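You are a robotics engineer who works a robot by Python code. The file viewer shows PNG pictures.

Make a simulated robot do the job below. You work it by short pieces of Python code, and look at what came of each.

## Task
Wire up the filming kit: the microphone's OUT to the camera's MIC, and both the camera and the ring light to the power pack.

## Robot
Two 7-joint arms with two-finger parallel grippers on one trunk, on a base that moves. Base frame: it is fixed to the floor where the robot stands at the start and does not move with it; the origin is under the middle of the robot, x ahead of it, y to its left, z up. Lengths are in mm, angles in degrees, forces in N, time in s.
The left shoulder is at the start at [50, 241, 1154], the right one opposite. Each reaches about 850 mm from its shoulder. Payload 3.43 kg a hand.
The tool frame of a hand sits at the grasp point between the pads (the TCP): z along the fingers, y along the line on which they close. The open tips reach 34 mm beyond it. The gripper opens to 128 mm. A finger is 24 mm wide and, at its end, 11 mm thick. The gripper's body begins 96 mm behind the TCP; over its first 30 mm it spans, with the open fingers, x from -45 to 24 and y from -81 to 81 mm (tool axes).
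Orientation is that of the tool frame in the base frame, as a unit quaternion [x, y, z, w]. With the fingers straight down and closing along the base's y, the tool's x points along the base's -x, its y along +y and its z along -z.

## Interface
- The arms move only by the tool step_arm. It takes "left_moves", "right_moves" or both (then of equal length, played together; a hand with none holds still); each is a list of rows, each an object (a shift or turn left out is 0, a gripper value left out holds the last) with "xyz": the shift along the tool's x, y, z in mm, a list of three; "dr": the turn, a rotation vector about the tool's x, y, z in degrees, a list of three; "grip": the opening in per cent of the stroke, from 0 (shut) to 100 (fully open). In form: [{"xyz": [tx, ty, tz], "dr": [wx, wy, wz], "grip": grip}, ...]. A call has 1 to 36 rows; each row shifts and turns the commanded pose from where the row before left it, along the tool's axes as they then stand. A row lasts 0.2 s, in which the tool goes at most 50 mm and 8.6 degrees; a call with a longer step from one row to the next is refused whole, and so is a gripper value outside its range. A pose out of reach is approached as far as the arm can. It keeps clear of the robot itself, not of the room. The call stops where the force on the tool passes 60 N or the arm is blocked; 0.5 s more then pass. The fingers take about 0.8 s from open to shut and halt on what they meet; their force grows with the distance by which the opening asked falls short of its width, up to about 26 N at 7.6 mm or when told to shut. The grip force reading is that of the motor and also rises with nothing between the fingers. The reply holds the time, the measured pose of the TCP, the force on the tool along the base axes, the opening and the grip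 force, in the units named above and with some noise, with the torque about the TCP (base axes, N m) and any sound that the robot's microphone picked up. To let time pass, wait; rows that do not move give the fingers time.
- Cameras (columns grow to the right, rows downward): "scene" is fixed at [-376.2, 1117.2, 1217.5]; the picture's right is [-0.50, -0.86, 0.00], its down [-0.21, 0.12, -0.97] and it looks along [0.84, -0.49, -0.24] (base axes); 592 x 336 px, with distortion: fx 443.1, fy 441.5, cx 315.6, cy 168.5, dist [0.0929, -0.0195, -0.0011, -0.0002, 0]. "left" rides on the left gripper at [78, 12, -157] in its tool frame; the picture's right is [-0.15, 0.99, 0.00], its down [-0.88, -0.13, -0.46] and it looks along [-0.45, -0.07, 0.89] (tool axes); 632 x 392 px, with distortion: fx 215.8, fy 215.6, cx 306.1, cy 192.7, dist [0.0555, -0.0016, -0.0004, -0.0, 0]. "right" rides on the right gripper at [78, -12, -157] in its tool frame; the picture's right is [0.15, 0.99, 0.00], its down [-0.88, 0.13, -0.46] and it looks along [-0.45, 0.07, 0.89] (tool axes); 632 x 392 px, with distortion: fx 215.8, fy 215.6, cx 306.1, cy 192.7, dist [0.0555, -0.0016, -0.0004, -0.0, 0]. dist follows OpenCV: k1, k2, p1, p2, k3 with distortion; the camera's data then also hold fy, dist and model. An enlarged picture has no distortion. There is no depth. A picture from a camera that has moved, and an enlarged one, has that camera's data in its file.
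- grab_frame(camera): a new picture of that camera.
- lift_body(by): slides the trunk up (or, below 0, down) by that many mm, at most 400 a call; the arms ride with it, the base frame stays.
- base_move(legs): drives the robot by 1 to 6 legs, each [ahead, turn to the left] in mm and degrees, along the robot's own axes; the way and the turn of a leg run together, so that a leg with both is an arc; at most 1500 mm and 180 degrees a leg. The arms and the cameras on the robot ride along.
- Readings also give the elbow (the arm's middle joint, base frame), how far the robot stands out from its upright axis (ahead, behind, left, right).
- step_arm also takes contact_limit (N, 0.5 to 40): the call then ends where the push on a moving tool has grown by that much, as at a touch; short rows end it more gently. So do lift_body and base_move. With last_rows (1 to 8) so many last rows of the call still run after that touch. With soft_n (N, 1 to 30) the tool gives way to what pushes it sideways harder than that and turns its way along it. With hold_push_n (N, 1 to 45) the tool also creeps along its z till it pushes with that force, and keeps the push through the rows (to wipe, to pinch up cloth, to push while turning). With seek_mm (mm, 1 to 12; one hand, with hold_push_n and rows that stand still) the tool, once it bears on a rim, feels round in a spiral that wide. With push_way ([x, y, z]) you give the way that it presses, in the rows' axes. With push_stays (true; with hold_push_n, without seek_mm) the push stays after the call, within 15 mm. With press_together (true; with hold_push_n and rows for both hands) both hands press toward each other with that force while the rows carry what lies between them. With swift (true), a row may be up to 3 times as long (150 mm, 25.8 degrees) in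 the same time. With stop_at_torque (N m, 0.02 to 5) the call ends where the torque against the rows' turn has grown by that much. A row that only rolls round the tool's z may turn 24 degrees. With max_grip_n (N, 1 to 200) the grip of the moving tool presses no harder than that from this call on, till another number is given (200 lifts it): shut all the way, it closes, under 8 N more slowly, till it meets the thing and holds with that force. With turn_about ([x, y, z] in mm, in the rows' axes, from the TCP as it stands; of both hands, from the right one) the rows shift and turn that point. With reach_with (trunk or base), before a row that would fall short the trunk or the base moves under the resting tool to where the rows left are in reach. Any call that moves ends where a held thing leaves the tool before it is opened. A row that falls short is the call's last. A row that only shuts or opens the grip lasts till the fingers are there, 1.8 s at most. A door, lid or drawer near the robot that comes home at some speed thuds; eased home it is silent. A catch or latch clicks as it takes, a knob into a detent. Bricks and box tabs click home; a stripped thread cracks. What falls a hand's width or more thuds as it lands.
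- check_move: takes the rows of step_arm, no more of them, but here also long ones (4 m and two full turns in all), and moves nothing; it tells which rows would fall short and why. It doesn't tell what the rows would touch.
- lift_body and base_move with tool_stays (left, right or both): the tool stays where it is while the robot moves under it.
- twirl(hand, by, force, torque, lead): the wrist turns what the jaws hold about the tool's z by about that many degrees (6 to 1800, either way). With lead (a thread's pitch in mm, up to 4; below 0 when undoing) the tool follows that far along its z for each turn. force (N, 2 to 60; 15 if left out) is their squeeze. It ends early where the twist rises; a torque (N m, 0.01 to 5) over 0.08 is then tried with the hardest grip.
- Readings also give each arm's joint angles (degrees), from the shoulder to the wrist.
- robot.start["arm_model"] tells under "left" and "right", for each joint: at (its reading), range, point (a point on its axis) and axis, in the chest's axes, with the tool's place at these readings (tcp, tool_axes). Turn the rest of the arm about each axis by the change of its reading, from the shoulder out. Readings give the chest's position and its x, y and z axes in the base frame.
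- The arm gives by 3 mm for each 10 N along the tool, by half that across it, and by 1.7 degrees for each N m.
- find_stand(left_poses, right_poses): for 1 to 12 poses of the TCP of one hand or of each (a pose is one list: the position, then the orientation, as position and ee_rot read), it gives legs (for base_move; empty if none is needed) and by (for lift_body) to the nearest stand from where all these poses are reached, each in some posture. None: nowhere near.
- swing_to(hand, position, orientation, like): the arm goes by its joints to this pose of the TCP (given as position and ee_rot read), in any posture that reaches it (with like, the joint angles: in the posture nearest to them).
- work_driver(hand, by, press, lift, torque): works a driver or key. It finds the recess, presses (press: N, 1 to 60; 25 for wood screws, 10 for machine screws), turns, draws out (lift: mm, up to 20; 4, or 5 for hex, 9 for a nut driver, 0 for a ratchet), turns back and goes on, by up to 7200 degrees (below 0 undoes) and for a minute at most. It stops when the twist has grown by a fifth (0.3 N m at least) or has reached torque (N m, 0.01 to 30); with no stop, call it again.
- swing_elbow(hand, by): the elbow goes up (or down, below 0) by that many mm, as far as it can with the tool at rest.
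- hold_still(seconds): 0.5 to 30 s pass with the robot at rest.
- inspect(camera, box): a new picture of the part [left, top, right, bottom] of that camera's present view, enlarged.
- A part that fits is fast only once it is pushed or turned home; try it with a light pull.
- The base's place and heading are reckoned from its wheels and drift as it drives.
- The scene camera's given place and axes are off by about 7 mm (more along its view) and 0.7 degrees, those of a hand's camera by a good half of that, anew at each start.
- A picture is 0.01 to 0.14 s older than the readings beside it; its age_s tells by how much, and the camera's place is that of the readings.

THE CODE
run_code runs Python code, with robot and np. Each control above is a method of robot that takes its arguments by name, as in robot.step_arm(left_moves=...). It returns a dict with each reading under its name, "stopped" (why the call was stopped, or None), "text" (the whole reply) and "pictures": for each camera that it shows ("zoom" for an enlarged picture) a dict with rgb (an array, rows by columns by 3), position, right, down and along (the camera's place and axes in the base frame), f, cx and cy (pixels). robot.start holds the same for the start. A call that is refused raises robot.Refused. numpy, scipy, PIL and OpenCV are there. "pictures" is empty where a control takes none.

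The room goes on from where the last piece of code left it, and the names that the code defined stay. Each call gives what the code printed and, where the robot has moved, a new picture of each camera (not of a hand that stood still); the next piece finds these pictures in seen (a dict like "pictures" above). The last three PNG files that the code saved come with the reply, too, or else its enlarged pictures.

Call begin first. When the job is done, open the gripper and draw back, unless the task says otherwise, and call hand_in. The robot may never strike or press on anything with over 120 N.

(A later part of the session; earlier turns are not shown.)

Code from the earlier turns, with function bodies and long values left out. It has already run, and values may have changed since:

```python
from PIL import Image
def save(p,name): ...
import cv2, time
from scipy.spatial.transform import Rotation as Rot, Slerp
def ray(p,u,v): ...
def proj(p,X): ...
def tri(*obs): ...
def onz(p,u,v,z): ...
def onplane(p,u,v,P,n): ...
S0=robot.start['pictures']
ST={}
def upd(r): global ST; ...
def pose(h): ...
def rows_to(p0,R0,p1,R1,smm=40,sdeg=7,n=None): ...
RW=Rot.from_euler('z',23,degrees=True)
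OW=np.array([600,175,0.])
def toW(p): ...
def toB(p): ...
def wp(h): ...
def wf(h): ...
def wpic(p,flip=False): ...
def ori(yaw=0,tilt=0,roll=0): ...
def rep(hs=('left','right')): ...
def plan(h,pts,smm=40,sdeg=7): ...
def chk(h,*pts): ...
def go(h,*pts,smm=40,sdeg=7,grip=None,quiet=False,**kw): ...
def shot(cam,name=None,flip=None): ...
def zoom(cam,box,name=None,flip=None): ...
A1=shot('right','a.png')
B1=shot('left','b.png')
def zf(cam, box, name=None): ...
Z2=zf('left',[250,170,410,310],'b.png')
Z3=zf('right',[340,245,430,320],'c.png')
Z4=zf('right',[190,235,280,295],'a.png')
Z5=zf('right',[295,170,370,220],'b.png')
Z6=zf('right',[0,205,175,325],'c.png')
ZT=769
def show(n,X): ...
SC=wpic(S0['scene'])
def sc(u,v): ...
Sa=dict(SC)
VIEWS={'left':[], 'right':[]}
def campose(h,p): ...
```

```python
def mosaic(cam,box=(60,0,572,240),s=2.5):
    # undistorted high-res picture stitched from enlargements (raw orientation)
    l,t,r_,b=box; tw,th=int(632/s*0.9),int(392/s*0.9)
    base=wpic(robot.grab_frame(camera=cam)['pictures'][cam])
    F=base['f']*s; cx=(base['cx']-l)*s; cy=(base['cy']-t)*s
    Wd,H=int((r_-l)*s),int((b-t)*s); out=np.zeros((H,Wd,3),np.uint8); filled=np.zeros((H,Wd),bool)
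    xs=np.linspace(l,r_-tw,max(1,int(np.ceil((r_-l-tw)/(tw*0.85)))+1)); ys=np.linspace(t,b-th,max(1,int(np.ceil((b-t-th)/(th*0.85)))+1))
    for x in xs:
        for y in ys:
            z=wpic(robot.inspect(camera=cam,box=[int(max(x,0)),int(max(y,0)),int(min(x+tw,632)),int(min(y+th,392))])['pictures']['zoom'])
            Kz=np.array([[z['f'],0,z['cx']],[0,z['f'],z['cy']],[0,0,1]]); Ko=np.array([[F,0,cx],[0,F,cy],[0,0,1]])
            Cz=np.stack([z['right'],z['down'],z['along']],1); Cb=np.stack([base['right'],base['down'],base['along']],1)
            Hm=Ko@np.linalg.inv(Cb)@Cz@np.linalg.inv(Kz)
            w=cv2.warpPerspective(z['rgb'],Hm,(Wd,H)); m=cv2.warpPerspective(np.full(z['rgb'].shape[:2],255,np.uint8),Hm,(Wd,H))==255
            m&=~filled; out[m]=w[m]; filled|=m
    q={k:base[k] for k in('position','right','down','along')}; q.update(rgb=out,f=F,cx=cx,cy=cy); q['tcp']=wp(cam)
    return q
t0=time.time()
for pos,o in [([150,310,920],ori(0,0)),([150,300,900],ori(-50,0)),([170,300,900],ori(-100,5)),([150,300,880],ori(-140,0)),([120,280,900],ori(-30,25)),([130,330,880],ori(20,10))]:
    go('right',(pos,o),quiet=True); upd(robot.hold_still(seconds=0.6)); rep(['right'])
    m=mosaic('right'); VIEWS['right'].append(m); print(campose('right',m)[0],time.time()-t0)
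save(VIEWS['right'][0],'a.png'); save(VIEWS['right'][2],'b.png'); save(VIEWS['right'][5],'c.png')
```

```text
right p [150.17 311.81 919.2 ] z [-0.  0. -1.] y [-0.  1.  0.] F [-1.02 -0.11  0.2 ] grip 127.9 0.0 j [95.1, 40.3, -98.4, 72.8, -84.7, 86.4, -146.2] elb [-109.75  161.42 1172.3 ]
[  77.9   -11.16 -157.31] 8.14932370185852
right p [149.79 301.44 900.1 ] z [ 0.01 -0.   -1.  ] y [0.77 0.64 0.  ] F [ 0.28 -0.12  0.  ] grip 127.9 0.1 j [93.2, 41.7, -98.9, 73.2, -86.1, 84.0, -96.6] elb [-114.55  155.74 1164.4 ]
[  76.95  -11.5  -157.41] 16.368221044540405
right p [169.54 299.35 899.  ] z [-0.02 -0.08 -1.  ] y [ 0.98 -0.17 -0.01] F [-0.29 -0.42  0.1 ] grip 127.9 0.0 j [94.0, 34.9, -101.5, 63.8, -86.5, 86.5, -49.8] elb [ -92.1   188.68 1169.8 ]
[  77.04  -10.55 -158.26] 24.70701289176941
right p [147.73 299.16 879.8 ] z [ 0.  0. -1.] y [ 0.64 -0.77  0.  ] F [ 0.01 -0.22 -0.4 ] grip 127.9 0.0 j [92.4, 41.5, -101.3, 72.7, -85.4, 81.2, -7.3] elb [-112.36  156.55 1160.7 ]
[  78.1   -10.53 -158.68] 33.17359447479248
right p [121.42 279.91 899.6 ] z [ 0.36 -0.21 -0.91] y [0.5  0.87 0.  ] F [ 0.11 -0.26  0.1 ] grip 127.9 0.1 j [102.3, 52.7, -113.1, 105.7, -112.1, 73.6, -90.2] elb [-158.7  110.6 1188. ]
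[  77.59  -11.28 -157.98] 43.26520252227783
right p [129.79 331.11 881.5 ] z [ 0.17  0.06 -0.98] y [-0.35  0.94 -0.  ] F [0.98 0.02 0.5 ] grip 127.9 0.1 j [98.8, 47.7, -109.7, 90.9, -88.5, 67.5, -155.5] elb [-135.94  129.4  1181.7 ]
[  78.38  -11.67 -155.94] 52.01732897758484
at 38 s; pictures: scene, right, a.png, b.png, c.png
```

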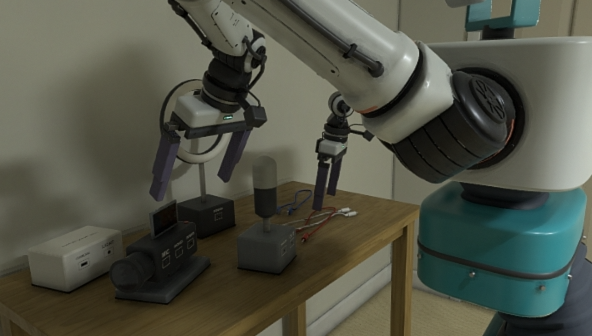

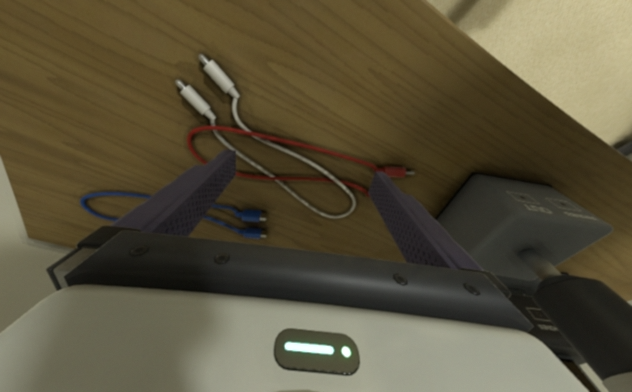

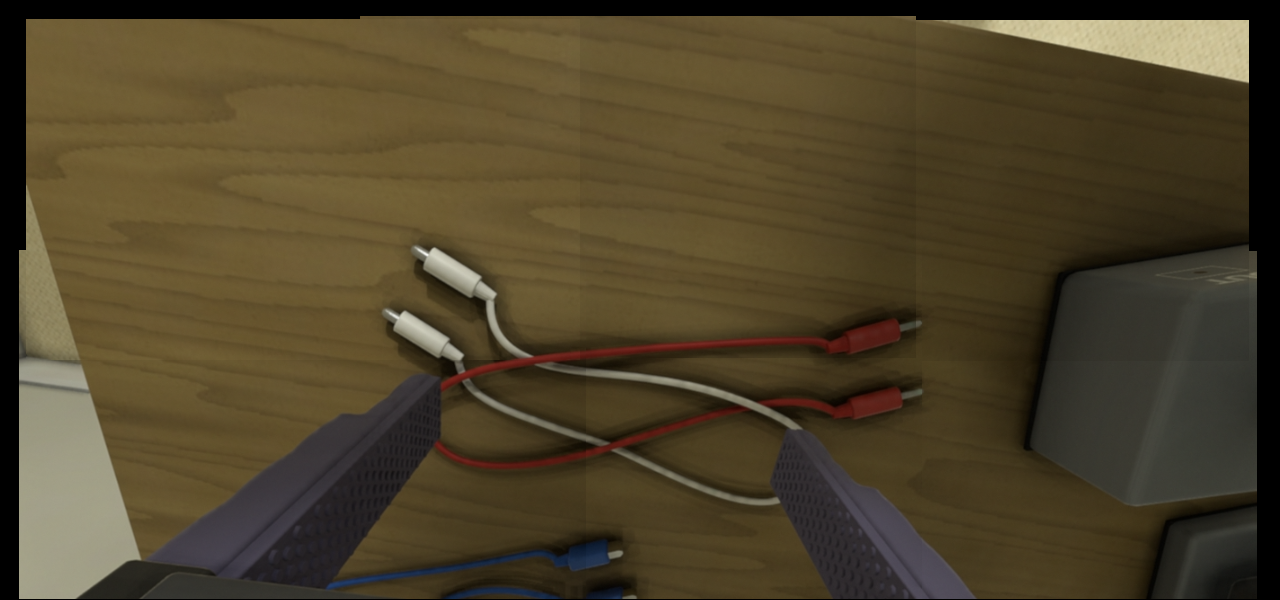

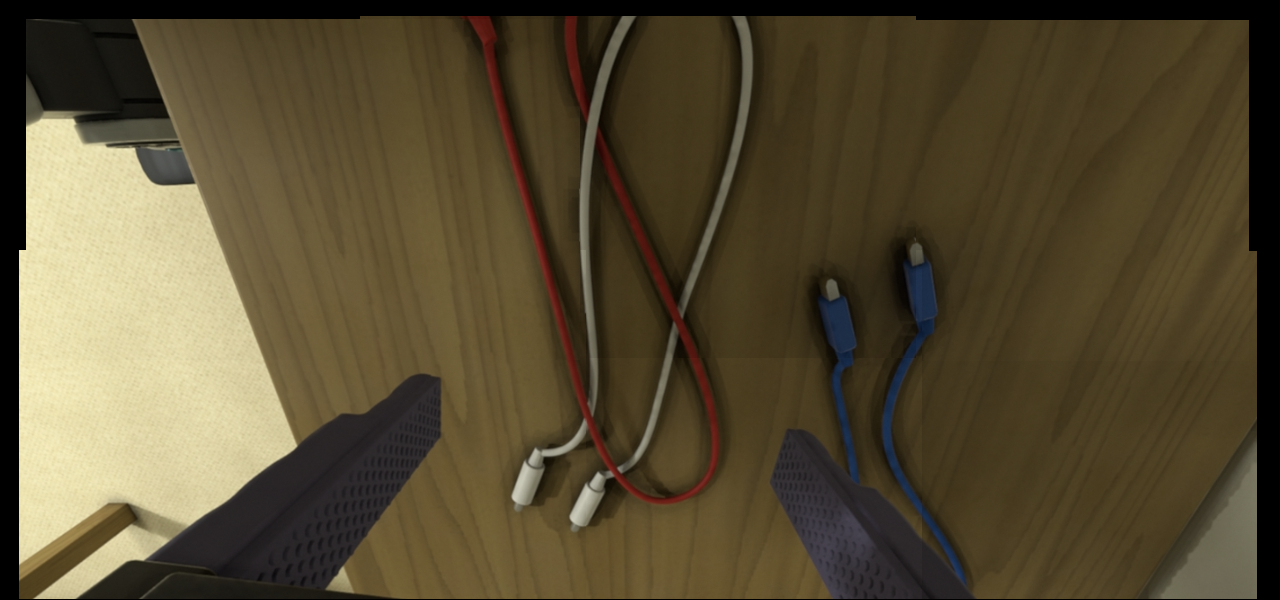

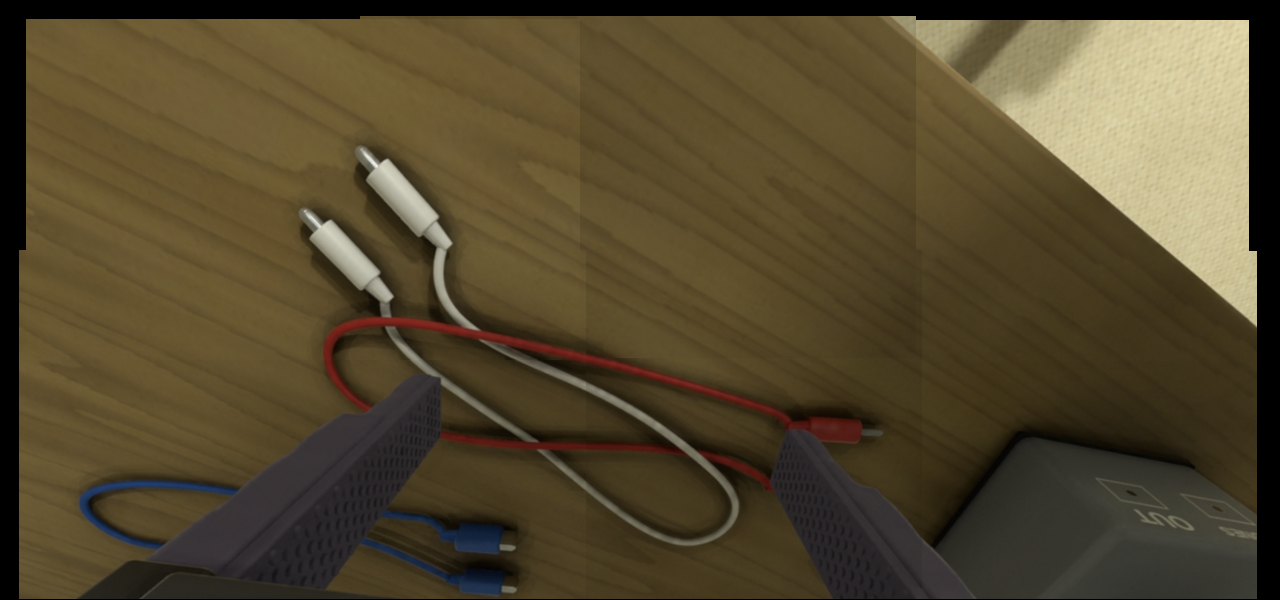

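```python
from scipy.optimize import least_squares
def projn(p,X):
    X=np.asarray(X,float)-p['position']; z=X@p['along']
    return np.stack([p['f']*(X@p['right'])/z+p['cx'],p['f']*(X@p['down'])/z+p['cy']],-1),z
def ortho(p,z,xr,yr,res=0.5):
    xs=np.arange(xr[1],xr[0],-res); ys=np.arange(yr[1],yr[0],-res)
    X=np.stack(np.broadcast_arrays(xs[:,None],ys[None,:],z),-1)
    uv,d=projn(p,X); uv[d<=0]=-1
    return cv2.remap(p['rgb'],uv[...,0].astype(np.float32),uv[...,1].astype(np.float32),cv2.INTER_LINEAR)
def corr(p,c):
    q=dict(p); C=np.stack([p['right'],p['down'],p['along']],1)
    U,_,Vt=np.linalg.svd(C); C=U@Vt
    q['position']=p['position']+C@c[:3]; C2=C@Rot.from_rotvec(np.radians(c[3:6])).as_matrix()
    q['right'],q['down'],q['along']=C2.T; return q
def woodhp(o):
    f=o.astype(np.float32); r,g,b=f[...,0],f[...,1],f[...,2]
    m=((r>25)&(g/(r+1)>0.68)&(g/(r+1)<0.92)&(b/(r+1)<0.62)&(b/(r+1)>0.25)).astype(np.uint8)
    m=cv2.erode(cv2.morphologyEx(m,cv2.MORPH_CLOSE,np.ones((3,3))),np.ones((13,13)))
    L=np.log(r+g+5); hp=cv2.GaussianBlur(L,(0,0),1.2)-cv2.GaussianBlur(L,(0,0),5)
    return hp*m,m
def matches(vs,z,xr,yr,c,sr=24,ph=36,res=0.5):
    cs=c if isinstance(c,list) else [c]*len(vs)
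    vc=[corr(v,ci) for v,ci in zip(vs,cs)]
    O=[woodhp(ortho(v,z,xr,yr,res)) for v in vc]; M=[]
    H,Wd=O[0][0].shape
    for i in range(len(vs)):
        for j in range(i+1,len(vs)):
            for a in range(ph+sr,H-ph-sr,30):
                for b in range(ph+sr,Wd-ph-sr,30):
                    if O[i][1][a-ph:a+ph,b-ph:b+ph].mean()<0.9 or O[j][1][a-ph:a+ph,b-ph:b+ph].mean()<0.9: continue
                    s=cv2.matchTemplate(O[j][0][a-ph-sr:a+ph+sr,b-ph-sr:b+ph+sr],O[i][0][a-ph:a+ph,b-ph:b+ph],cv2.TM_CCOEFF_NORMED)
                    k=np.unravel_index(s.argmax(),s.shape)
                    if s[k]<0.7 or min(k)<3 or max(k)>2*sr-3: continue
                    w=s[k[0]-2:k[0]+3,k[1]-2:k[1]+3]; yy,xx=np.mgrid[-2:3,-2:3]
                    co=np.linalg.lstsq(np.stack([yy**2,xx**2,xx*yy,yy,xx,1+0*xx],-1).reshape(-1,6),w.ravel(),rcond=None)[0]
                    Hs=-np.array([[2*co[0],co[2]],[co[2],2*co[1]]]); ev,V=np.linalg.eigh(Hs)
                    if ev[0]<=0.002: continue
                    d=np.linalg.solve(Hs,co[3:5])
                    if np.abs(d).max()>1.5: continue
                    Xi=np.array([xr[1]-a*res,yr[1]-b*res,z]); Xj=Xi-res*np.array([k[0]-sr+d[0],k[1]-sr+d[1],0])
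                    M.append((i,j,projn(vc[i],Xi)[0],projn(vc[j],Xj)[0],V@np.diag(np.sqrt(ev/ev[1]))@V.T))
    return M
def onzn(p,uv,z):
    d=((uv[:,0]-p['cx'])/p['f'])[:,None]*p['right']+((uv[:,1]-p['cy'])/p['f'])[:,None]*p['down']+p['along']
    return p['position']+d*((z-p['position'][2])/d[:,2])[:,None]
def fit(vs,M,x0,perview=0):
    I=np.array([m[0] for m in M]);J=np.array([m[1] for m in M]);Ui=np.array([m[2] for m in M]);Uj=np.array([m[3] for m in M]);Wt=np.array([m[4] for m in M])
    def res(x):
        A=np.zeros((len(M),3));B=A.copy()
        for k,v in enumerate(vs):
            q=corr(v,x[:6]+(x[7+6*k:13+6*k] if perview else 0))
            A[I==k]=onzn(q,Ui[I==k],x[6]);B[J==k]=onzn(q,Uj[J==k],x[6])
        e=np.einsum('nij,nj->ni',Wt,(A-B)[:,:2]).ravel()
        pri=np.r_[x[:3]/4,x[3:6]/0.4]*0.5
        if perview: pri=np.r_[pri,(x[7:].reshape(-1,6)/[.5,.5,.5,.1,.1,.1]).ravel()*0.5]
        return np.r_[e,pri]
    s=least_squares(res,np.r_[x0,np.zeros(6*len(vs) if perview else 0)],loss='soft_l1',f_scale=0.5)
    return s.x,np.median(np.abs(s.fun[:2*len(M)]))
vs=VIEWS['right']; xr=(0,450); yr=(20,560)
for z in (770,778,786):
    M=matches(vs,z,xr,yr,np.zeros(6)); print(z,len(M),fit(vs,M,np.r_[np.zeros(6),z]) if len(M)>10 else None)
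```

```text
770 1505 (array([  0.14,  -0.62,  -4.45,  -0.39,   0.19,  -0.67, 776.31]), np.float64(0.28679256679877957))
778 1426 (array([  0.16,  -0.55,  -4.53,  -0.38,   0.17,  -0.62, 776.41]), np.float64(0.28759399691659676))
786 1219 (array([ -0.02,  -0.53,  -3.66,  -0.34,   0.22,  -0.68, 776.44]), np.float64(0.27006023792305534))
at 38 s; pictures: none, as the robot has not moved
```

```python
x=np.r_[0.14,-0.62,-4.45,-0.39,0.19,-0.67,776.3]
M=matches(vs,776.3,xr,yr,x[:6],sr=10); MR=M
x,e=fit(vs,M,x); print(len(M),x,e)
x2,e=fit(vs,M,x,1); print(x2[:7],e); print(x2[7:].reshape(-1,6))
go('right',([50,250,850],ori(0,0)),grip=0)
go('right',([50,250,825],ori(0,0)))
FZ0=zoom('right',[250,120,370,240],'a.png',False)
r=go('right',([50,250,800],ori(0,0)),smm=2,contact_limit=3)
upd(robot.hold_still(seconds=0.6)); rep(['right'])
FZ=zoom('right',[250,120,370,240],'b.png',False); print(FZ['position'])
go('right',([50,250,850],ori(0,0)))
```

```text
1553 [  0.01  -0.66  -4.33  -0.39   0.2   -0.64 776.42] 0.28182092646017654
[  1.15   0.91  -0.62  -0.27  -0.07  -0.17 780.56] 0.024871422098878666
[[ 0.48 -0.04 -0.11 -0.02  0.02  0.08]
 [-0.19 -0.16  0.47 -0.   -0.02 -0.11]
 [-0.19 -0.1   0.28  0.05  0.02 -0.06]
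 [ 0.28 -0.09 -0.02  0.04  0.01  0.06]
 [ 0.08 -0.08 -0.14 -0.05  0.07 -0.04]
 [-0.37  1.24 -0.47 -0.03 -0.15  0.04]]
right p [ 47.83 250.63 850.1 ] z [-0.01 -0.   -1.  ] y [ 0.  1. -0.] F [ 0.83 -1.11  0.1 ] grip 5.9 0.0 j [100.5, 60.0, -115.6, 98.9, -87.1, 73.2, -140.7] elb [-186.49   86.33 1175.6 ]
right p [ 51.55 249.16 824.  ] z [ 0.01 -0.   -1.  ] y [-0.01  1.   -0.  ] F [-1.05 -0.42  0.3 ] grip 0.1 21.0 j [97.2, 58.9, -116.2, 97.3, -89.0, 69.6, -141.0] elb [-183.62   88.48 1162.2 ]
STOPPED stopped in row 9 (right hand): the force on the tool changed by as much as was asked; the commanded pose now lies on the row's line, as far along as the tool got
NOTE ["stopped in row 9 (right hand): the force on the tool changed by as much as was asked; the commanded pose now lies on the row's line, as far along as the tool got"]
right p [ 51.87 249.14 813.5 ] z [ 0.  0. -1.] y [0. 1. 0.] F [-0.38  1.14  0.7 ] grip 0.1 20.2 j [95.8, 58.6, -116.2, 96.5, -89.3, 68.4, -141.1] elb [-178.87   88.42 1159.  ]
right p [ 51.83 249.05 813.5 ] z [ 0.  0. -1.] y [0. 1. 0.] F [ 0.25  0.33 -0.6 ] grip 0.1 20.3 j [95.8, 58.6, -116.2, 96.5, -89.3, 68.4, -141.1] elb [-178.87   88.42 1159.  ]
[-25.67 238.71 971.6 ]
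right p [ 48.73 249.93 850.6 ] z [-0.01 -0.01 -1.  ] y [ 0.    1.   -0.01] F [-0.7  0.4  0.6] grip 0.1 20.4 j [99.7, 60.2, -114.2, 98.5, -87.4, 74.1, -141.1] elb [-188.84   85.92 1171.6 ]
at 43 s; pictures: scene, right, a.png, b.png
```

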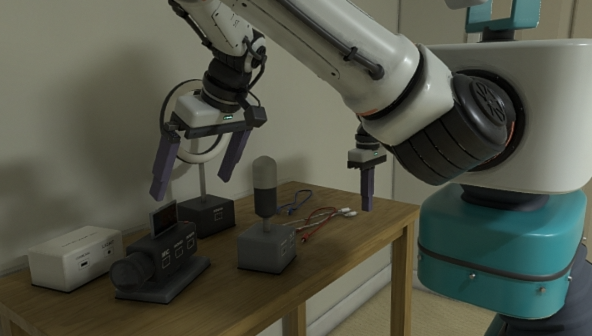

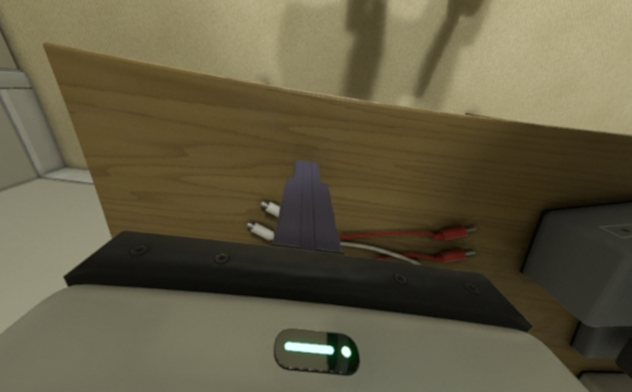

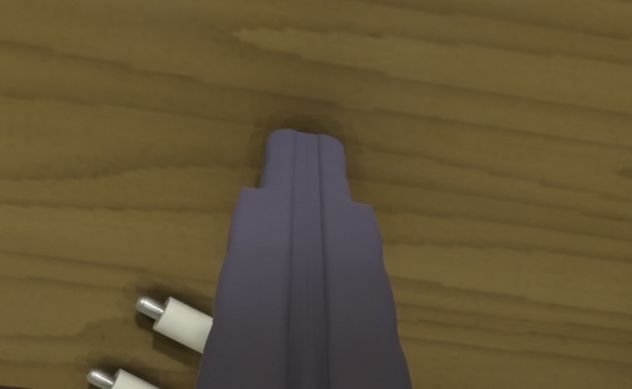

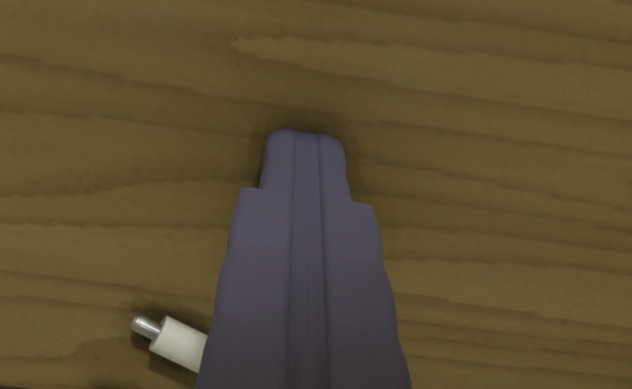

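```python
ZT=780.
def fit2(vs,M,c0,fixed=(),pv=(.5,.5,.5,.1,.1,.1)):
    # common mount correction + per view noise, table at ZT; views in fixed keep their pose
    I=np.array([m[0] for m in M]);J=np.array([m[1] for m in M]);Ui=np.array([m[2] for m in M]);Uj=np.array([m[3] for m in M]);Wt=np.array([m[4] for m in M])
    def cs(x): return [np.zeros(6) if k in fixed else x[:6]+x[6+6*k:12+6*k] for k in range(len(vs))]
    def res(x):
        A=np.zeros((len(M),3));B=A.copy()
        for k,(v,c) in enumerate(zip(vs,cs(x))):
            q=corr(v,c); A[I==k]=onzn(q,Ui[I==k],ZT);B[J==k]=onzn(q,Uj[J==k],ZT)
        e=np.einsum('nij,nj->ni',Wt,(A-B)[:,:2]).ravel()
        return np.r_[e,np.r_[x[:3]/4,x[3:6]/0.4]*0.2,(x[6:].reshape(-1,6)/pv).ravel()*0.2]
    s=least_squares(res,np.r_[c0,np.zeros(6*len(vs))],loss='soft_l1',f_scale=0.3)
    return s.x[:6],cs(s.x),np.median(np.abs(s.fun[:2*len(M)]))
cR,csR,e=fit2(VIEWS['right'],MR,x2[:6]); print(cR,e); print(np.array(csR)-cR)
CAL={'right':cR,'left':np.zeros(6)}
MAPV=[corr(v,c) for v,c in zip(VIEWS['right'],csR)]
XR=(-10,560);YR=(-20,1020)
def buildmap():
    acc=0;wt=0
    for v in MAPV:
        hp,m=woodhp(ortho(v,ZT,XR,YR)); acc=acc+hp; wt=wt+m.astype(np.float32)
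    return (acc/np.maximum(wt,1)).astype(np.float32),(wt>0).astype(np.uint8)
MAP=buildmap()
Image.fromarray(np.clip(128+MAP[0]*1500,0,255).astype(np.uint8)).resize((1040,570)).save('a.png')
def gridimg(o,xr,yr,res,step=50):
    o=o.copy()
    for x in range(int(np.ceil(xr[0]/step))*step,int(xr[1]),step):
        a=int(round((xr[1]-x)/res)); cv2.line(o,(0,a),(12,a),(0,255,255),1); cv2.putText(o,str(x),(14,a+4),0,0.4,(0,255,255),1)
        for y in range(int(np.ceil(yr[0]/step))*step,int(yr[1]),step):
            b=int(round((yr[1]-y)/res)); cv2.drawMarker(o,(b,a),(0,255,255),0,5)
    for y in range(int(np.ceil(yr[0]/step))*step,int(yr[1]),step):
        b=int(round((yr[1]-y)/res)); cv2.putText(o,str(y),(b-12,14),0,0.4,(0,255,255),1)
    return o
def topview(v,z,xr,yr,res,name,step=50):
    Image.fromarray(gridimg(ortho(v,z,xr,yr,res),xr,yr,res,step)).save(name)
topview(MAPV[0],783,(0,380),(60,600),0.5,'b.png')
topview(MAPV[5],783,(0,380),(60,600),0.5,'c.png')
```

```text
[ 0.88 -0.28  3.83 -0.28  0.01 -0.28] 0.024030512889762972
[[ 0.41 -0.12  0.28 -0.03 -0.01  0.06]
 [-0.18 -0.09  0.64 -0.02 -0.03 -0.12]
 [-0.39 -0.15  0.3   0.05  0.04 -0.06]
 [ 0.4   0.14 -0.19  0.06  0.02  0.05]
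 [ 0.49 -0.51 -0.26 -0.06  0.1  -0.02]
 [-0.94  1.23 -0.77 -0.01 -0.15  0.04]]
at 43 s; pictures: a.png, b.png, c.png
```

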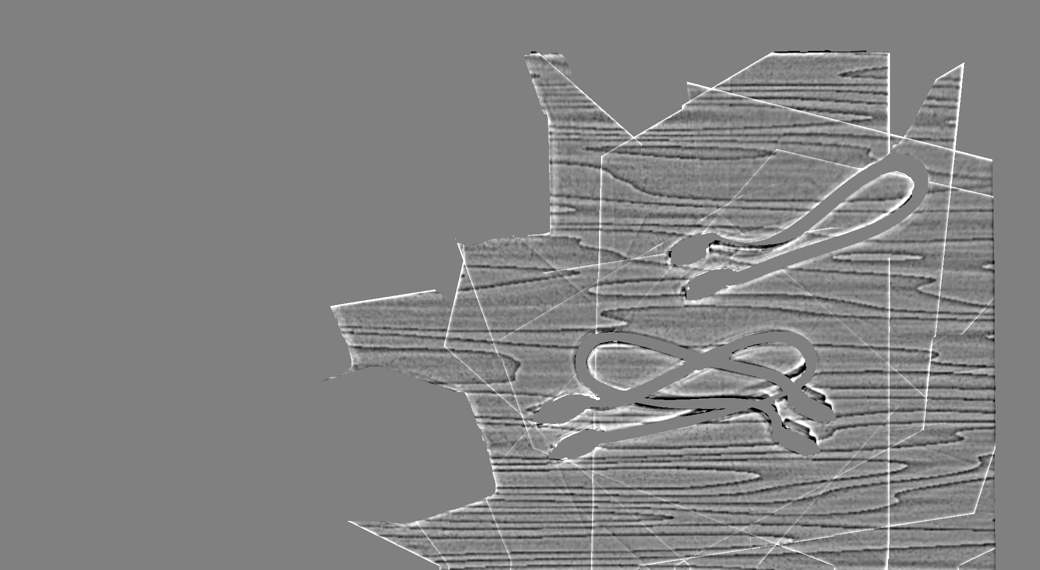

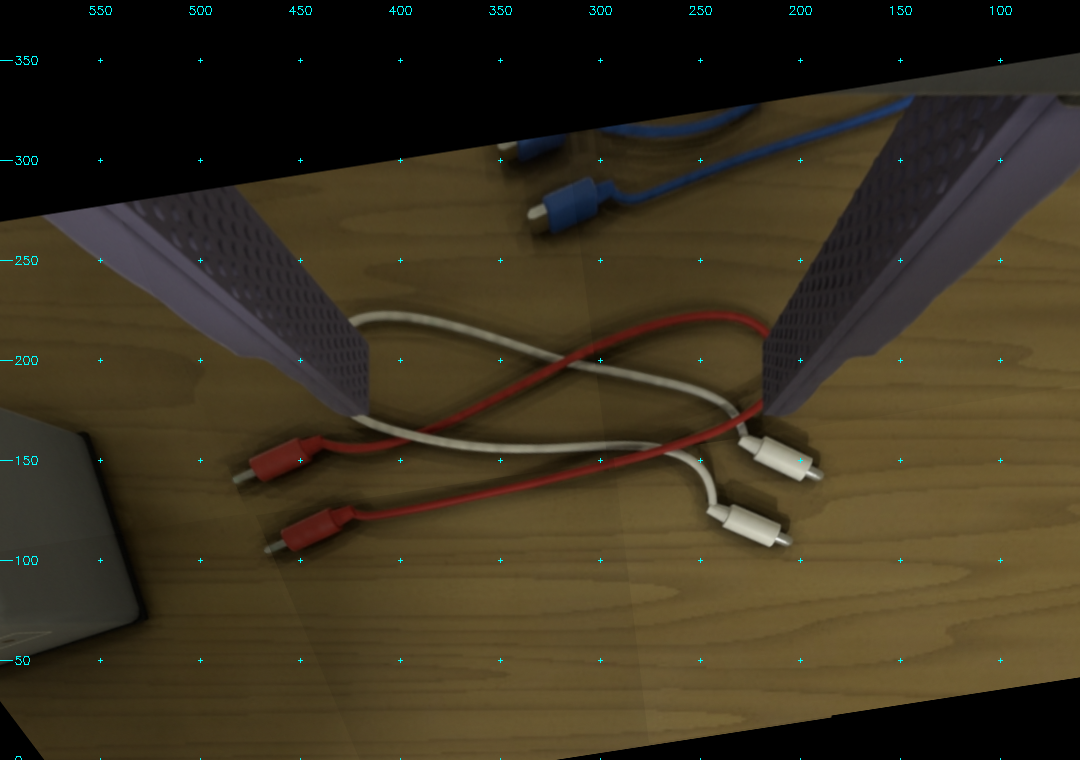

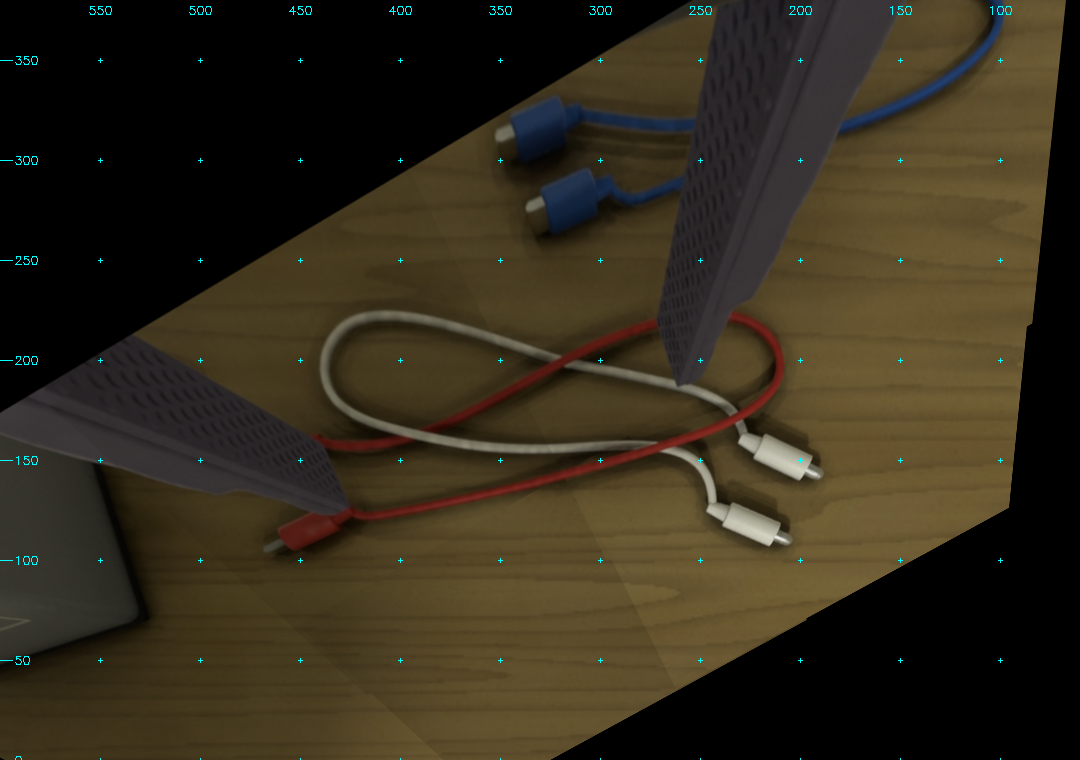

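```python
def woodhp(o):
    f=o.astype(np.float32); r,g,b=f[...,0],f[...,1],f[...,2]
    m=((r>25)&(g/(r+1)>0.68)&(g/(r+1)<0.92)&(b/(r+1)<0.62)&(b/(r+1)>0.25)).astype(np.uint8)
    m=cv2.erode(cv2.morphologyEx(m,cv2.MORPH_CLOSE,np.ones((3,3))),np.ones((9,9))).astype(np.float32)
    L=np.log(r+g+5)*m; G=lambda a,s: cv2.GaussianBlur(a,(0,0),s)
    hp=G(L,1.2)/(G(m,1.2)+1e-4)-G(L,5)/(G(m,5)+1e-4)
    m=cv2.erode(m,np.ones((5,5)))
    return hp*m,m.astype(np.uint8)
# nominal camera pose in tool frame: mean over views
CT={}
cp=[(v['tcp'][1].inv().apply(v['position']-v['tcp'][0]),v['tcp'][1].inv().as_matrix()@np.stack([v['right'],v['down'],v['along']],1)) for v in VIEWS['right']]
print(np.mean([c[0] for c in cp],0)); Cm=Rot.from_matrix([c[1] for c in cp]).mean(); print(Cm.as_matrix().round(4))
print([np.degrees((Cm.inv()*Rot.from_matrix(c[1])).as_rotvec()) for c in cp])
CT['right']=(np.array([78,-12,-157.]),Cm.as_matrix())
def toolcam(h,p,c=None,flip=False):
    q=dict(p); q['position']=CT[h][0].copy(); q['right'],q['down'],q['along']=CT[h][1].T
    q=corr(q,CAL[h] if c is None else c)
    if flip: q['right']=-q['right']; q['down']=-q['down']
    return q
go('right',([50,250,900],ori(0,0)),grip=100); upd(robot.hold_still(seconds=1)); print(ST['right_grip_width'])
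F1=zoom('right',[205,135,265,195],None,False); F2=zoom('right',[345,155,405,215],None,False)
for F,s,n in((F1,-1,'a.png'),(F2,1,'b.png')):
    im=F['rgb'].copy()
    for c,col in((np.zeros(6),(255,0,0)),(cR,(0,255,0))):
        uv=projn(toolcam('right',F,c),[[12,s*63.95,34],[-12,s*63.95,34]])[0]; print(uv)
        for u in uv: cv2.circle(im,tuple(int(round(a)) for a in u),2,col,-1)
    Image.fromarray(im).save(n)
```

```text
[  77.66  -11.12 -157.6 ]
[[ 0.15 -0.88 -0.45]
 [ 0.99  0.13  0.07]
 [ 0.   -0.46  0.89]]
[array([-0.05, -0.11, -0.02]), array([0.04, 0.06, 0.03]), array([ 0.04, -0.  ,  0.07]), array([ 0.  , -0.01, -0.07]), array([-0.06, -0.06,  0.01]), array([ 0.02,  0.13, -0.02])]
right p [ 49.81 248.38 898.8 ] z [ 0.01  0.   -1.  ] y [0. 1. 0.] F [ 0.87 -0.26 -1.2 ] grip 127.8 0.0 j [104.1, 61.9, -111.1, 100.1, -85.1, 80.0, -141.5] elb [-194.58   80.85 1181.5 ]
127.8
[[337.34 117.69]
 [336.3  274.78]]
[[322.83 105.09]
 [322.05 265.52]]
[[320.31 113.83]
 [274.86 258.01]]
[[323.37 108.46]
 [276.02 255.1 ]]
at 46 s; pictures: scene, right, a.png, b.png
```

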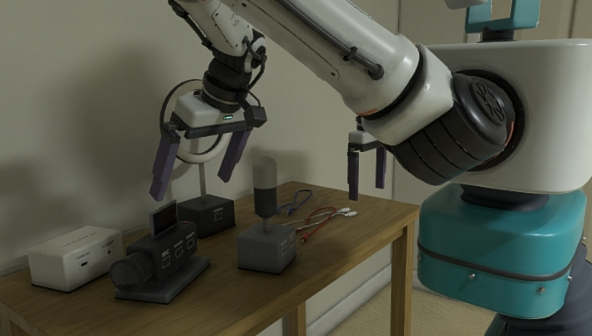

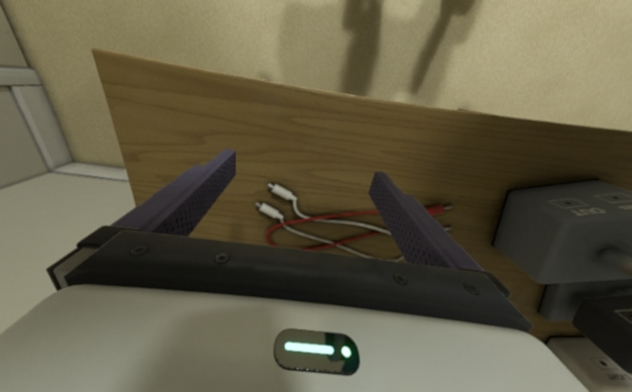

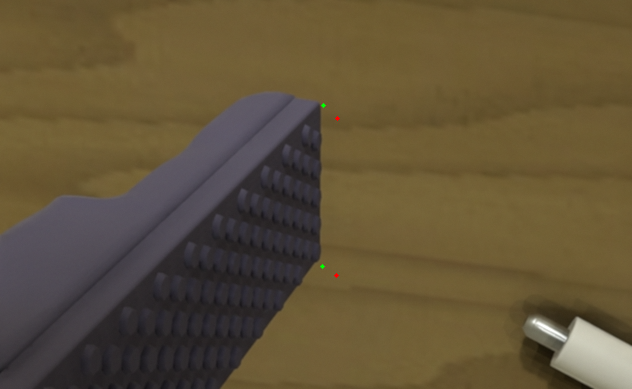

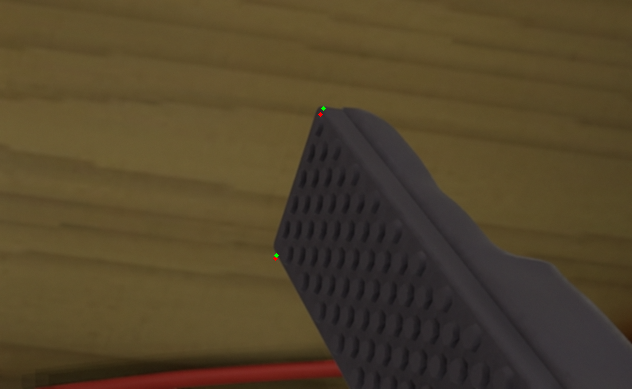

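```python
go('right',([-30,260,1000],ori(0,0)))
go('left',([-50,800,1080],ori(0,10)))
r=upd(robot.base_move(legs=[[130,0]])); print(r['text']); rep(); print(toW(ST['chest position']))
```

```text
right p [-29.17 260.4  998.3 ] z [ 0.  0. -1.] y [-0.  1.  0.] F [ 0.62  0.17 -0.4 ] grip 127.8 0.1 j [116.3, 71.5, -104.4, 117.0, -77.9, 95.5, -133.0] elb [-246.24   55.63 1203.3 ]
left p [ -54.18  799.85 1079.2 ] z [ 0.18 -0.   -0.98] y [-0.  1. -0.] F [ 0.21  0.24 -0.2 ] grip 127.8 0.0 j [-27.4, 133.0, 51.1, 123.0, -59.6, 75.8, -121.5] elb [-273.36 1042.59 1343.1 ]
time_s: 49.5
left_position: [357.5, 947.2, 1079.9]
left_ee_rot: [-0.2, 0.976, 0.016, 0.086]
left_contact_force: [0.7, -0.8, 0.5]
left_torque: [0.04, 0.01, -0.01]
left_grip_width: 127.8
left_grip_force: 0.0
left_joint angles: [-27.5, 133.1, 51.1, 122.7, -59.4, 76.0, -121.6]
left_elbow: [60.2, 1079.9, 1340.4]
right_position: [590.4, 462.2, 998.7]
right_ee_rot: [-0.204, 0.979, -0.002, 0.0]
right_contact_force: [-0.2, 0.9, 0.5]
right_torque: [0.0, 0.02, -0.02]
right_grip_width: 127.8
right_grip_force: 0.0
right_joint angles: [116.4, 71.0, -104.3, 116.7, -77.6, 96.0, -133.3]
right_elbow: [474.5, 186.6, 1197.6]
trunk travel left (down, up): [-322.0, 79.0]
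robot x, y, heading: [104.1, 597.3, 24.9]
stands out: [431.0, 280.0, 527.0, 594.0]
chest position: [106.3, 599.2, 1150.8]
chest axes: [[0.906, 0.4233, -0.0007], [-0.4233, 0.906, 0.0], [0.0006, 0.0003, 1.0]]
left p [  78.5   805.57 1079.9 ] z [ 0.17 -0.   -0.98] y [-0.  1. -0.] F [ 0.33 -1.01  0.5 ] grip 127.8 0.0 j [-27.5, 133.1, 51.1, 122.7, -59.4, 76.0, -121.6] elb [-143.32 1043.88 1340.4 ]
right p [103.38 268.12 998.7 ] z [-0. -0. -1.] y [-0.01  1.   -0.  ] F [0.17 0.91 0.5 ] grip 127.8 0.0 j [116.4, 71.0, -104.3, 116.7, -77.6, 96.0, -133.3] elb [-110.99   59.71 1197.6 ]
[-288.71  583.38 1150.8 ]
at 49 s; pictures: scene, right, left
```

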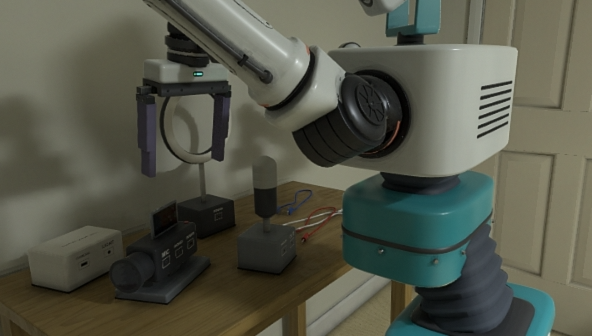

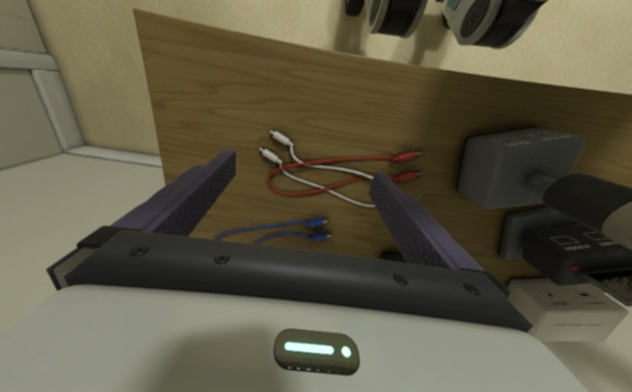

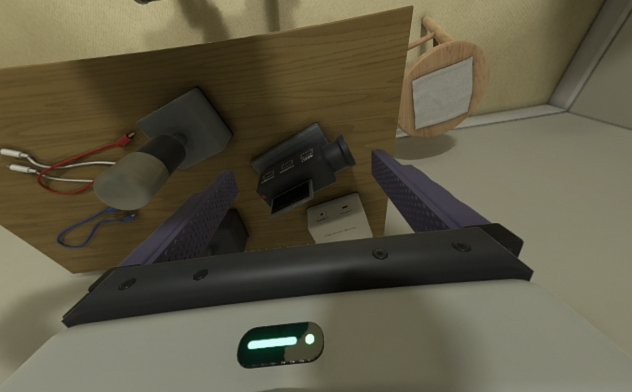

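```python
MAP=buildmap()
def mapmatch(v,sr,ph=36,res=0.5,stride=30):
    O=woodhp(ortho(v,ZT,XR,YR,res)); H,Wd=O[0].shape; M=[]
    for a in range(ph+sr,H-ph-sr,stride):
        for b in range(ph+sr,Wd-ph-sr,stride):
            if O[1][a-ph:a+ph,b-ph:b+ph].mean()<0.85 or MAP[1][a-ph:a+ph,b-ph:b+ph].mean()<0.85: continue
            s=cv2.matchTemplate(MAP[0][a-ph-sr:a+ph+sr,b-ph-sr:b+ph+sr],O[0][a-ph:a+ph,b-ph:b+ph],cv2.TM_CCOEFF_NORMED)
            k=np.unravel_index(s.argmax(),s.shape)
            if s[k]<0.65 or min(k)<3 or max(k)>2*sr-3: continue
            w=s[k[0]-2:k[0]+3,k[1]-2:k[1]+3]; yy,xx=np.mgrid[-2:3,-2:3]
            co=np.linalg.lstsq(np.stack([yy**2,xx**2,xx*yy,yy,xx,1+0*xx],-1).reshape(-1,6),w.ravel(),rcond=None)[0]
            Hs=-np.array([[2*co[0],co[2]],[co[2],2*co[1]]]); ev,V=np.linalg.eigh(Hs)
            if ev[0]<=0.001: continue
            d=np.linalg.solve(Hs,co[3:5])
            if np.abs(d).max()>1.5: continue
            Xi=np.array([XR[1]-a*res,YR[1]-b*res,ZT]); Xj=Xi-res*np.array([k[0]-sr+d[0],k[1]-sr+d[1],0])
            M.append((projn(v,Xi)[0],Xj,V@np.diag(np.sqrt(ev/ev[1]))@V.T))
    return M
def locate(v,srs=(24,8),verbose=True,sig=(3,3,3,.5,.5,.5)):
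    q=v;c=np.zeros(6)
    for sr in srs:
        M=mapmatch(q,sr)
        if len(M)<8:
            print('locate: few matches',len(M)); return q
        U=np.array([m[0] for m in M]);X=np.array([m[1] for m in M]);Wt=np.array([m[2] for m in M])
        f=lambda c: np.r_[np.einsum('nij,nj->ni',Wt,(onzn(corr(v,c),U,ZT)-X)[:,:2]).ravel(),c/np.array(sig)*0.15]
        s=least_squares(f,c,loss='soft_l1',f_scale=0.2); s=least_squares(f,s.x,loss='cauchy',f_scale=0.15); c=s.x; q=corr(v,c)
    if verbose: print('locate n',len(M),'med',round(float(np.median(np.abs(s.fun))),3),'dpos',q['position']-v['position'],'drot',c[3:])
    return q
def CM(v): return np.stack([v['right'],v['down'],v['along']],1)
def look(h,**kw):
    return corr(mosaic(h,**kw),CAL[h])
pairs=[]
for pos,o in [([200,330,930],ori(0,10)),([280,300,920],ori(-40,5)),([250,380,930],ori(-80,0))]:
    go('right',(pos,o),quiet=True); upd(robot.hold_still(seconds=0.6))
    v=look('right'); q=locate(v); pairs.append((v,q))
save(pairs[0][1],'a.png')
```

```text
locate n 361 med 0.028 dpos [-2.27 -1.77  0.37] drot [-0.08 -0.12  0.09]
locate n 287 med 0.025 dpos [-3.24 -1.4   0.84] drot [-0.1  -0.   -0.08]
locate n 220 med 0.02 dpos [-1.13 -2.69  0.  ] drot [-0.02 -0.01  0.1 ]
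at 56 s; pictures: scene, right, a.png
```

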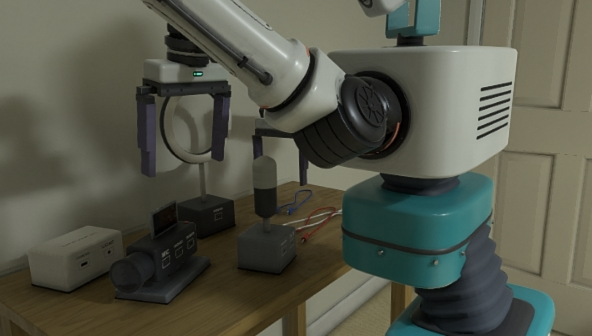

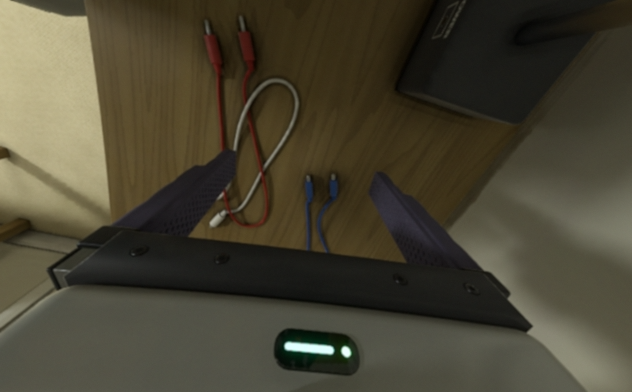

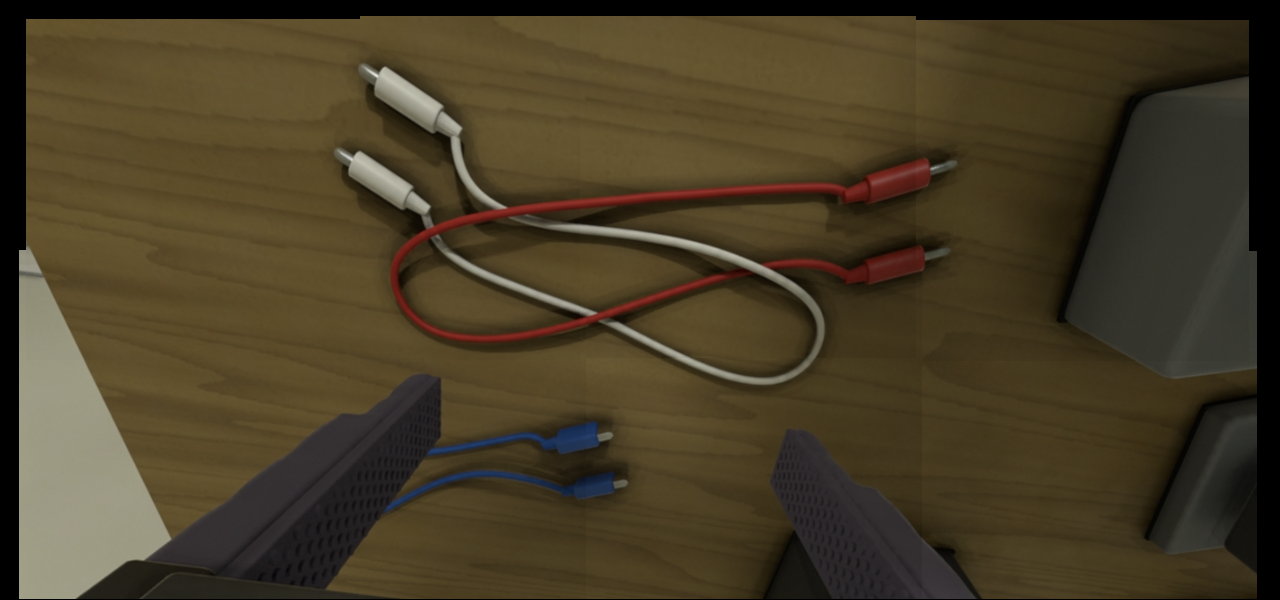

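```python
d=np.mean([q['position']-v['position'] for v,q in pairs],0); d[2]=0; OW=OW-RW.apply(d)
MAPV+= [q for v,q in pairs]; MAP=buildmap()
topview(pairs[0][1],784,(80,280),(180,500),0.3,'a.png',step=20)
go('right',([181,353,850],ori(-62,0)),grip=14); upd(robot.hold_still(seconds=0.8)); rep(['right'])
v=locate(look('right')); save(v,'b.png')
def tcp_of(h,q):
    # true TCP pose from a located (raw-orientation) camera view
    t=toolcam(h,q); Rm=CM(q)@np.linalg.inv(CM(t)); return q['position']-Rm@t['position'],Rot.from_matrix(Rm)
print(tcp_of('right',v)[0])
```

```text
right p [182.92 352.81 849.6 ] z [ 0.01  0.01 -1.  ] y [0.89 0.47 0.01] F [-0.88  0.48 -0.5 ] grip 18.4 0.1 j [98.1, 48.0, -112.2, 100.9, -87.7, 72.7, -64.3] elb [  -7.63  133.97 1171.4 ]
right p [183.01 352.78 849.6 ] z [ 0.    0.01 -1.  ] y [0.88 0.47 0.01] F [0.26 0.11 0.6 ] grip 18.3 0.2 j [98.1, 47.9, -112.2, 100.7, -87.5, 72.8, -64.6] elb [  -6.78  133.94 1172.9 ]
locate n 240 med 0.015 dpos [-1.63 -1.4   0.93] drot [ 0.   -0.02  0.05]
[183.27 351.95 850.89]
at 58 s; pictures: scene, right, a.png, b.png
```

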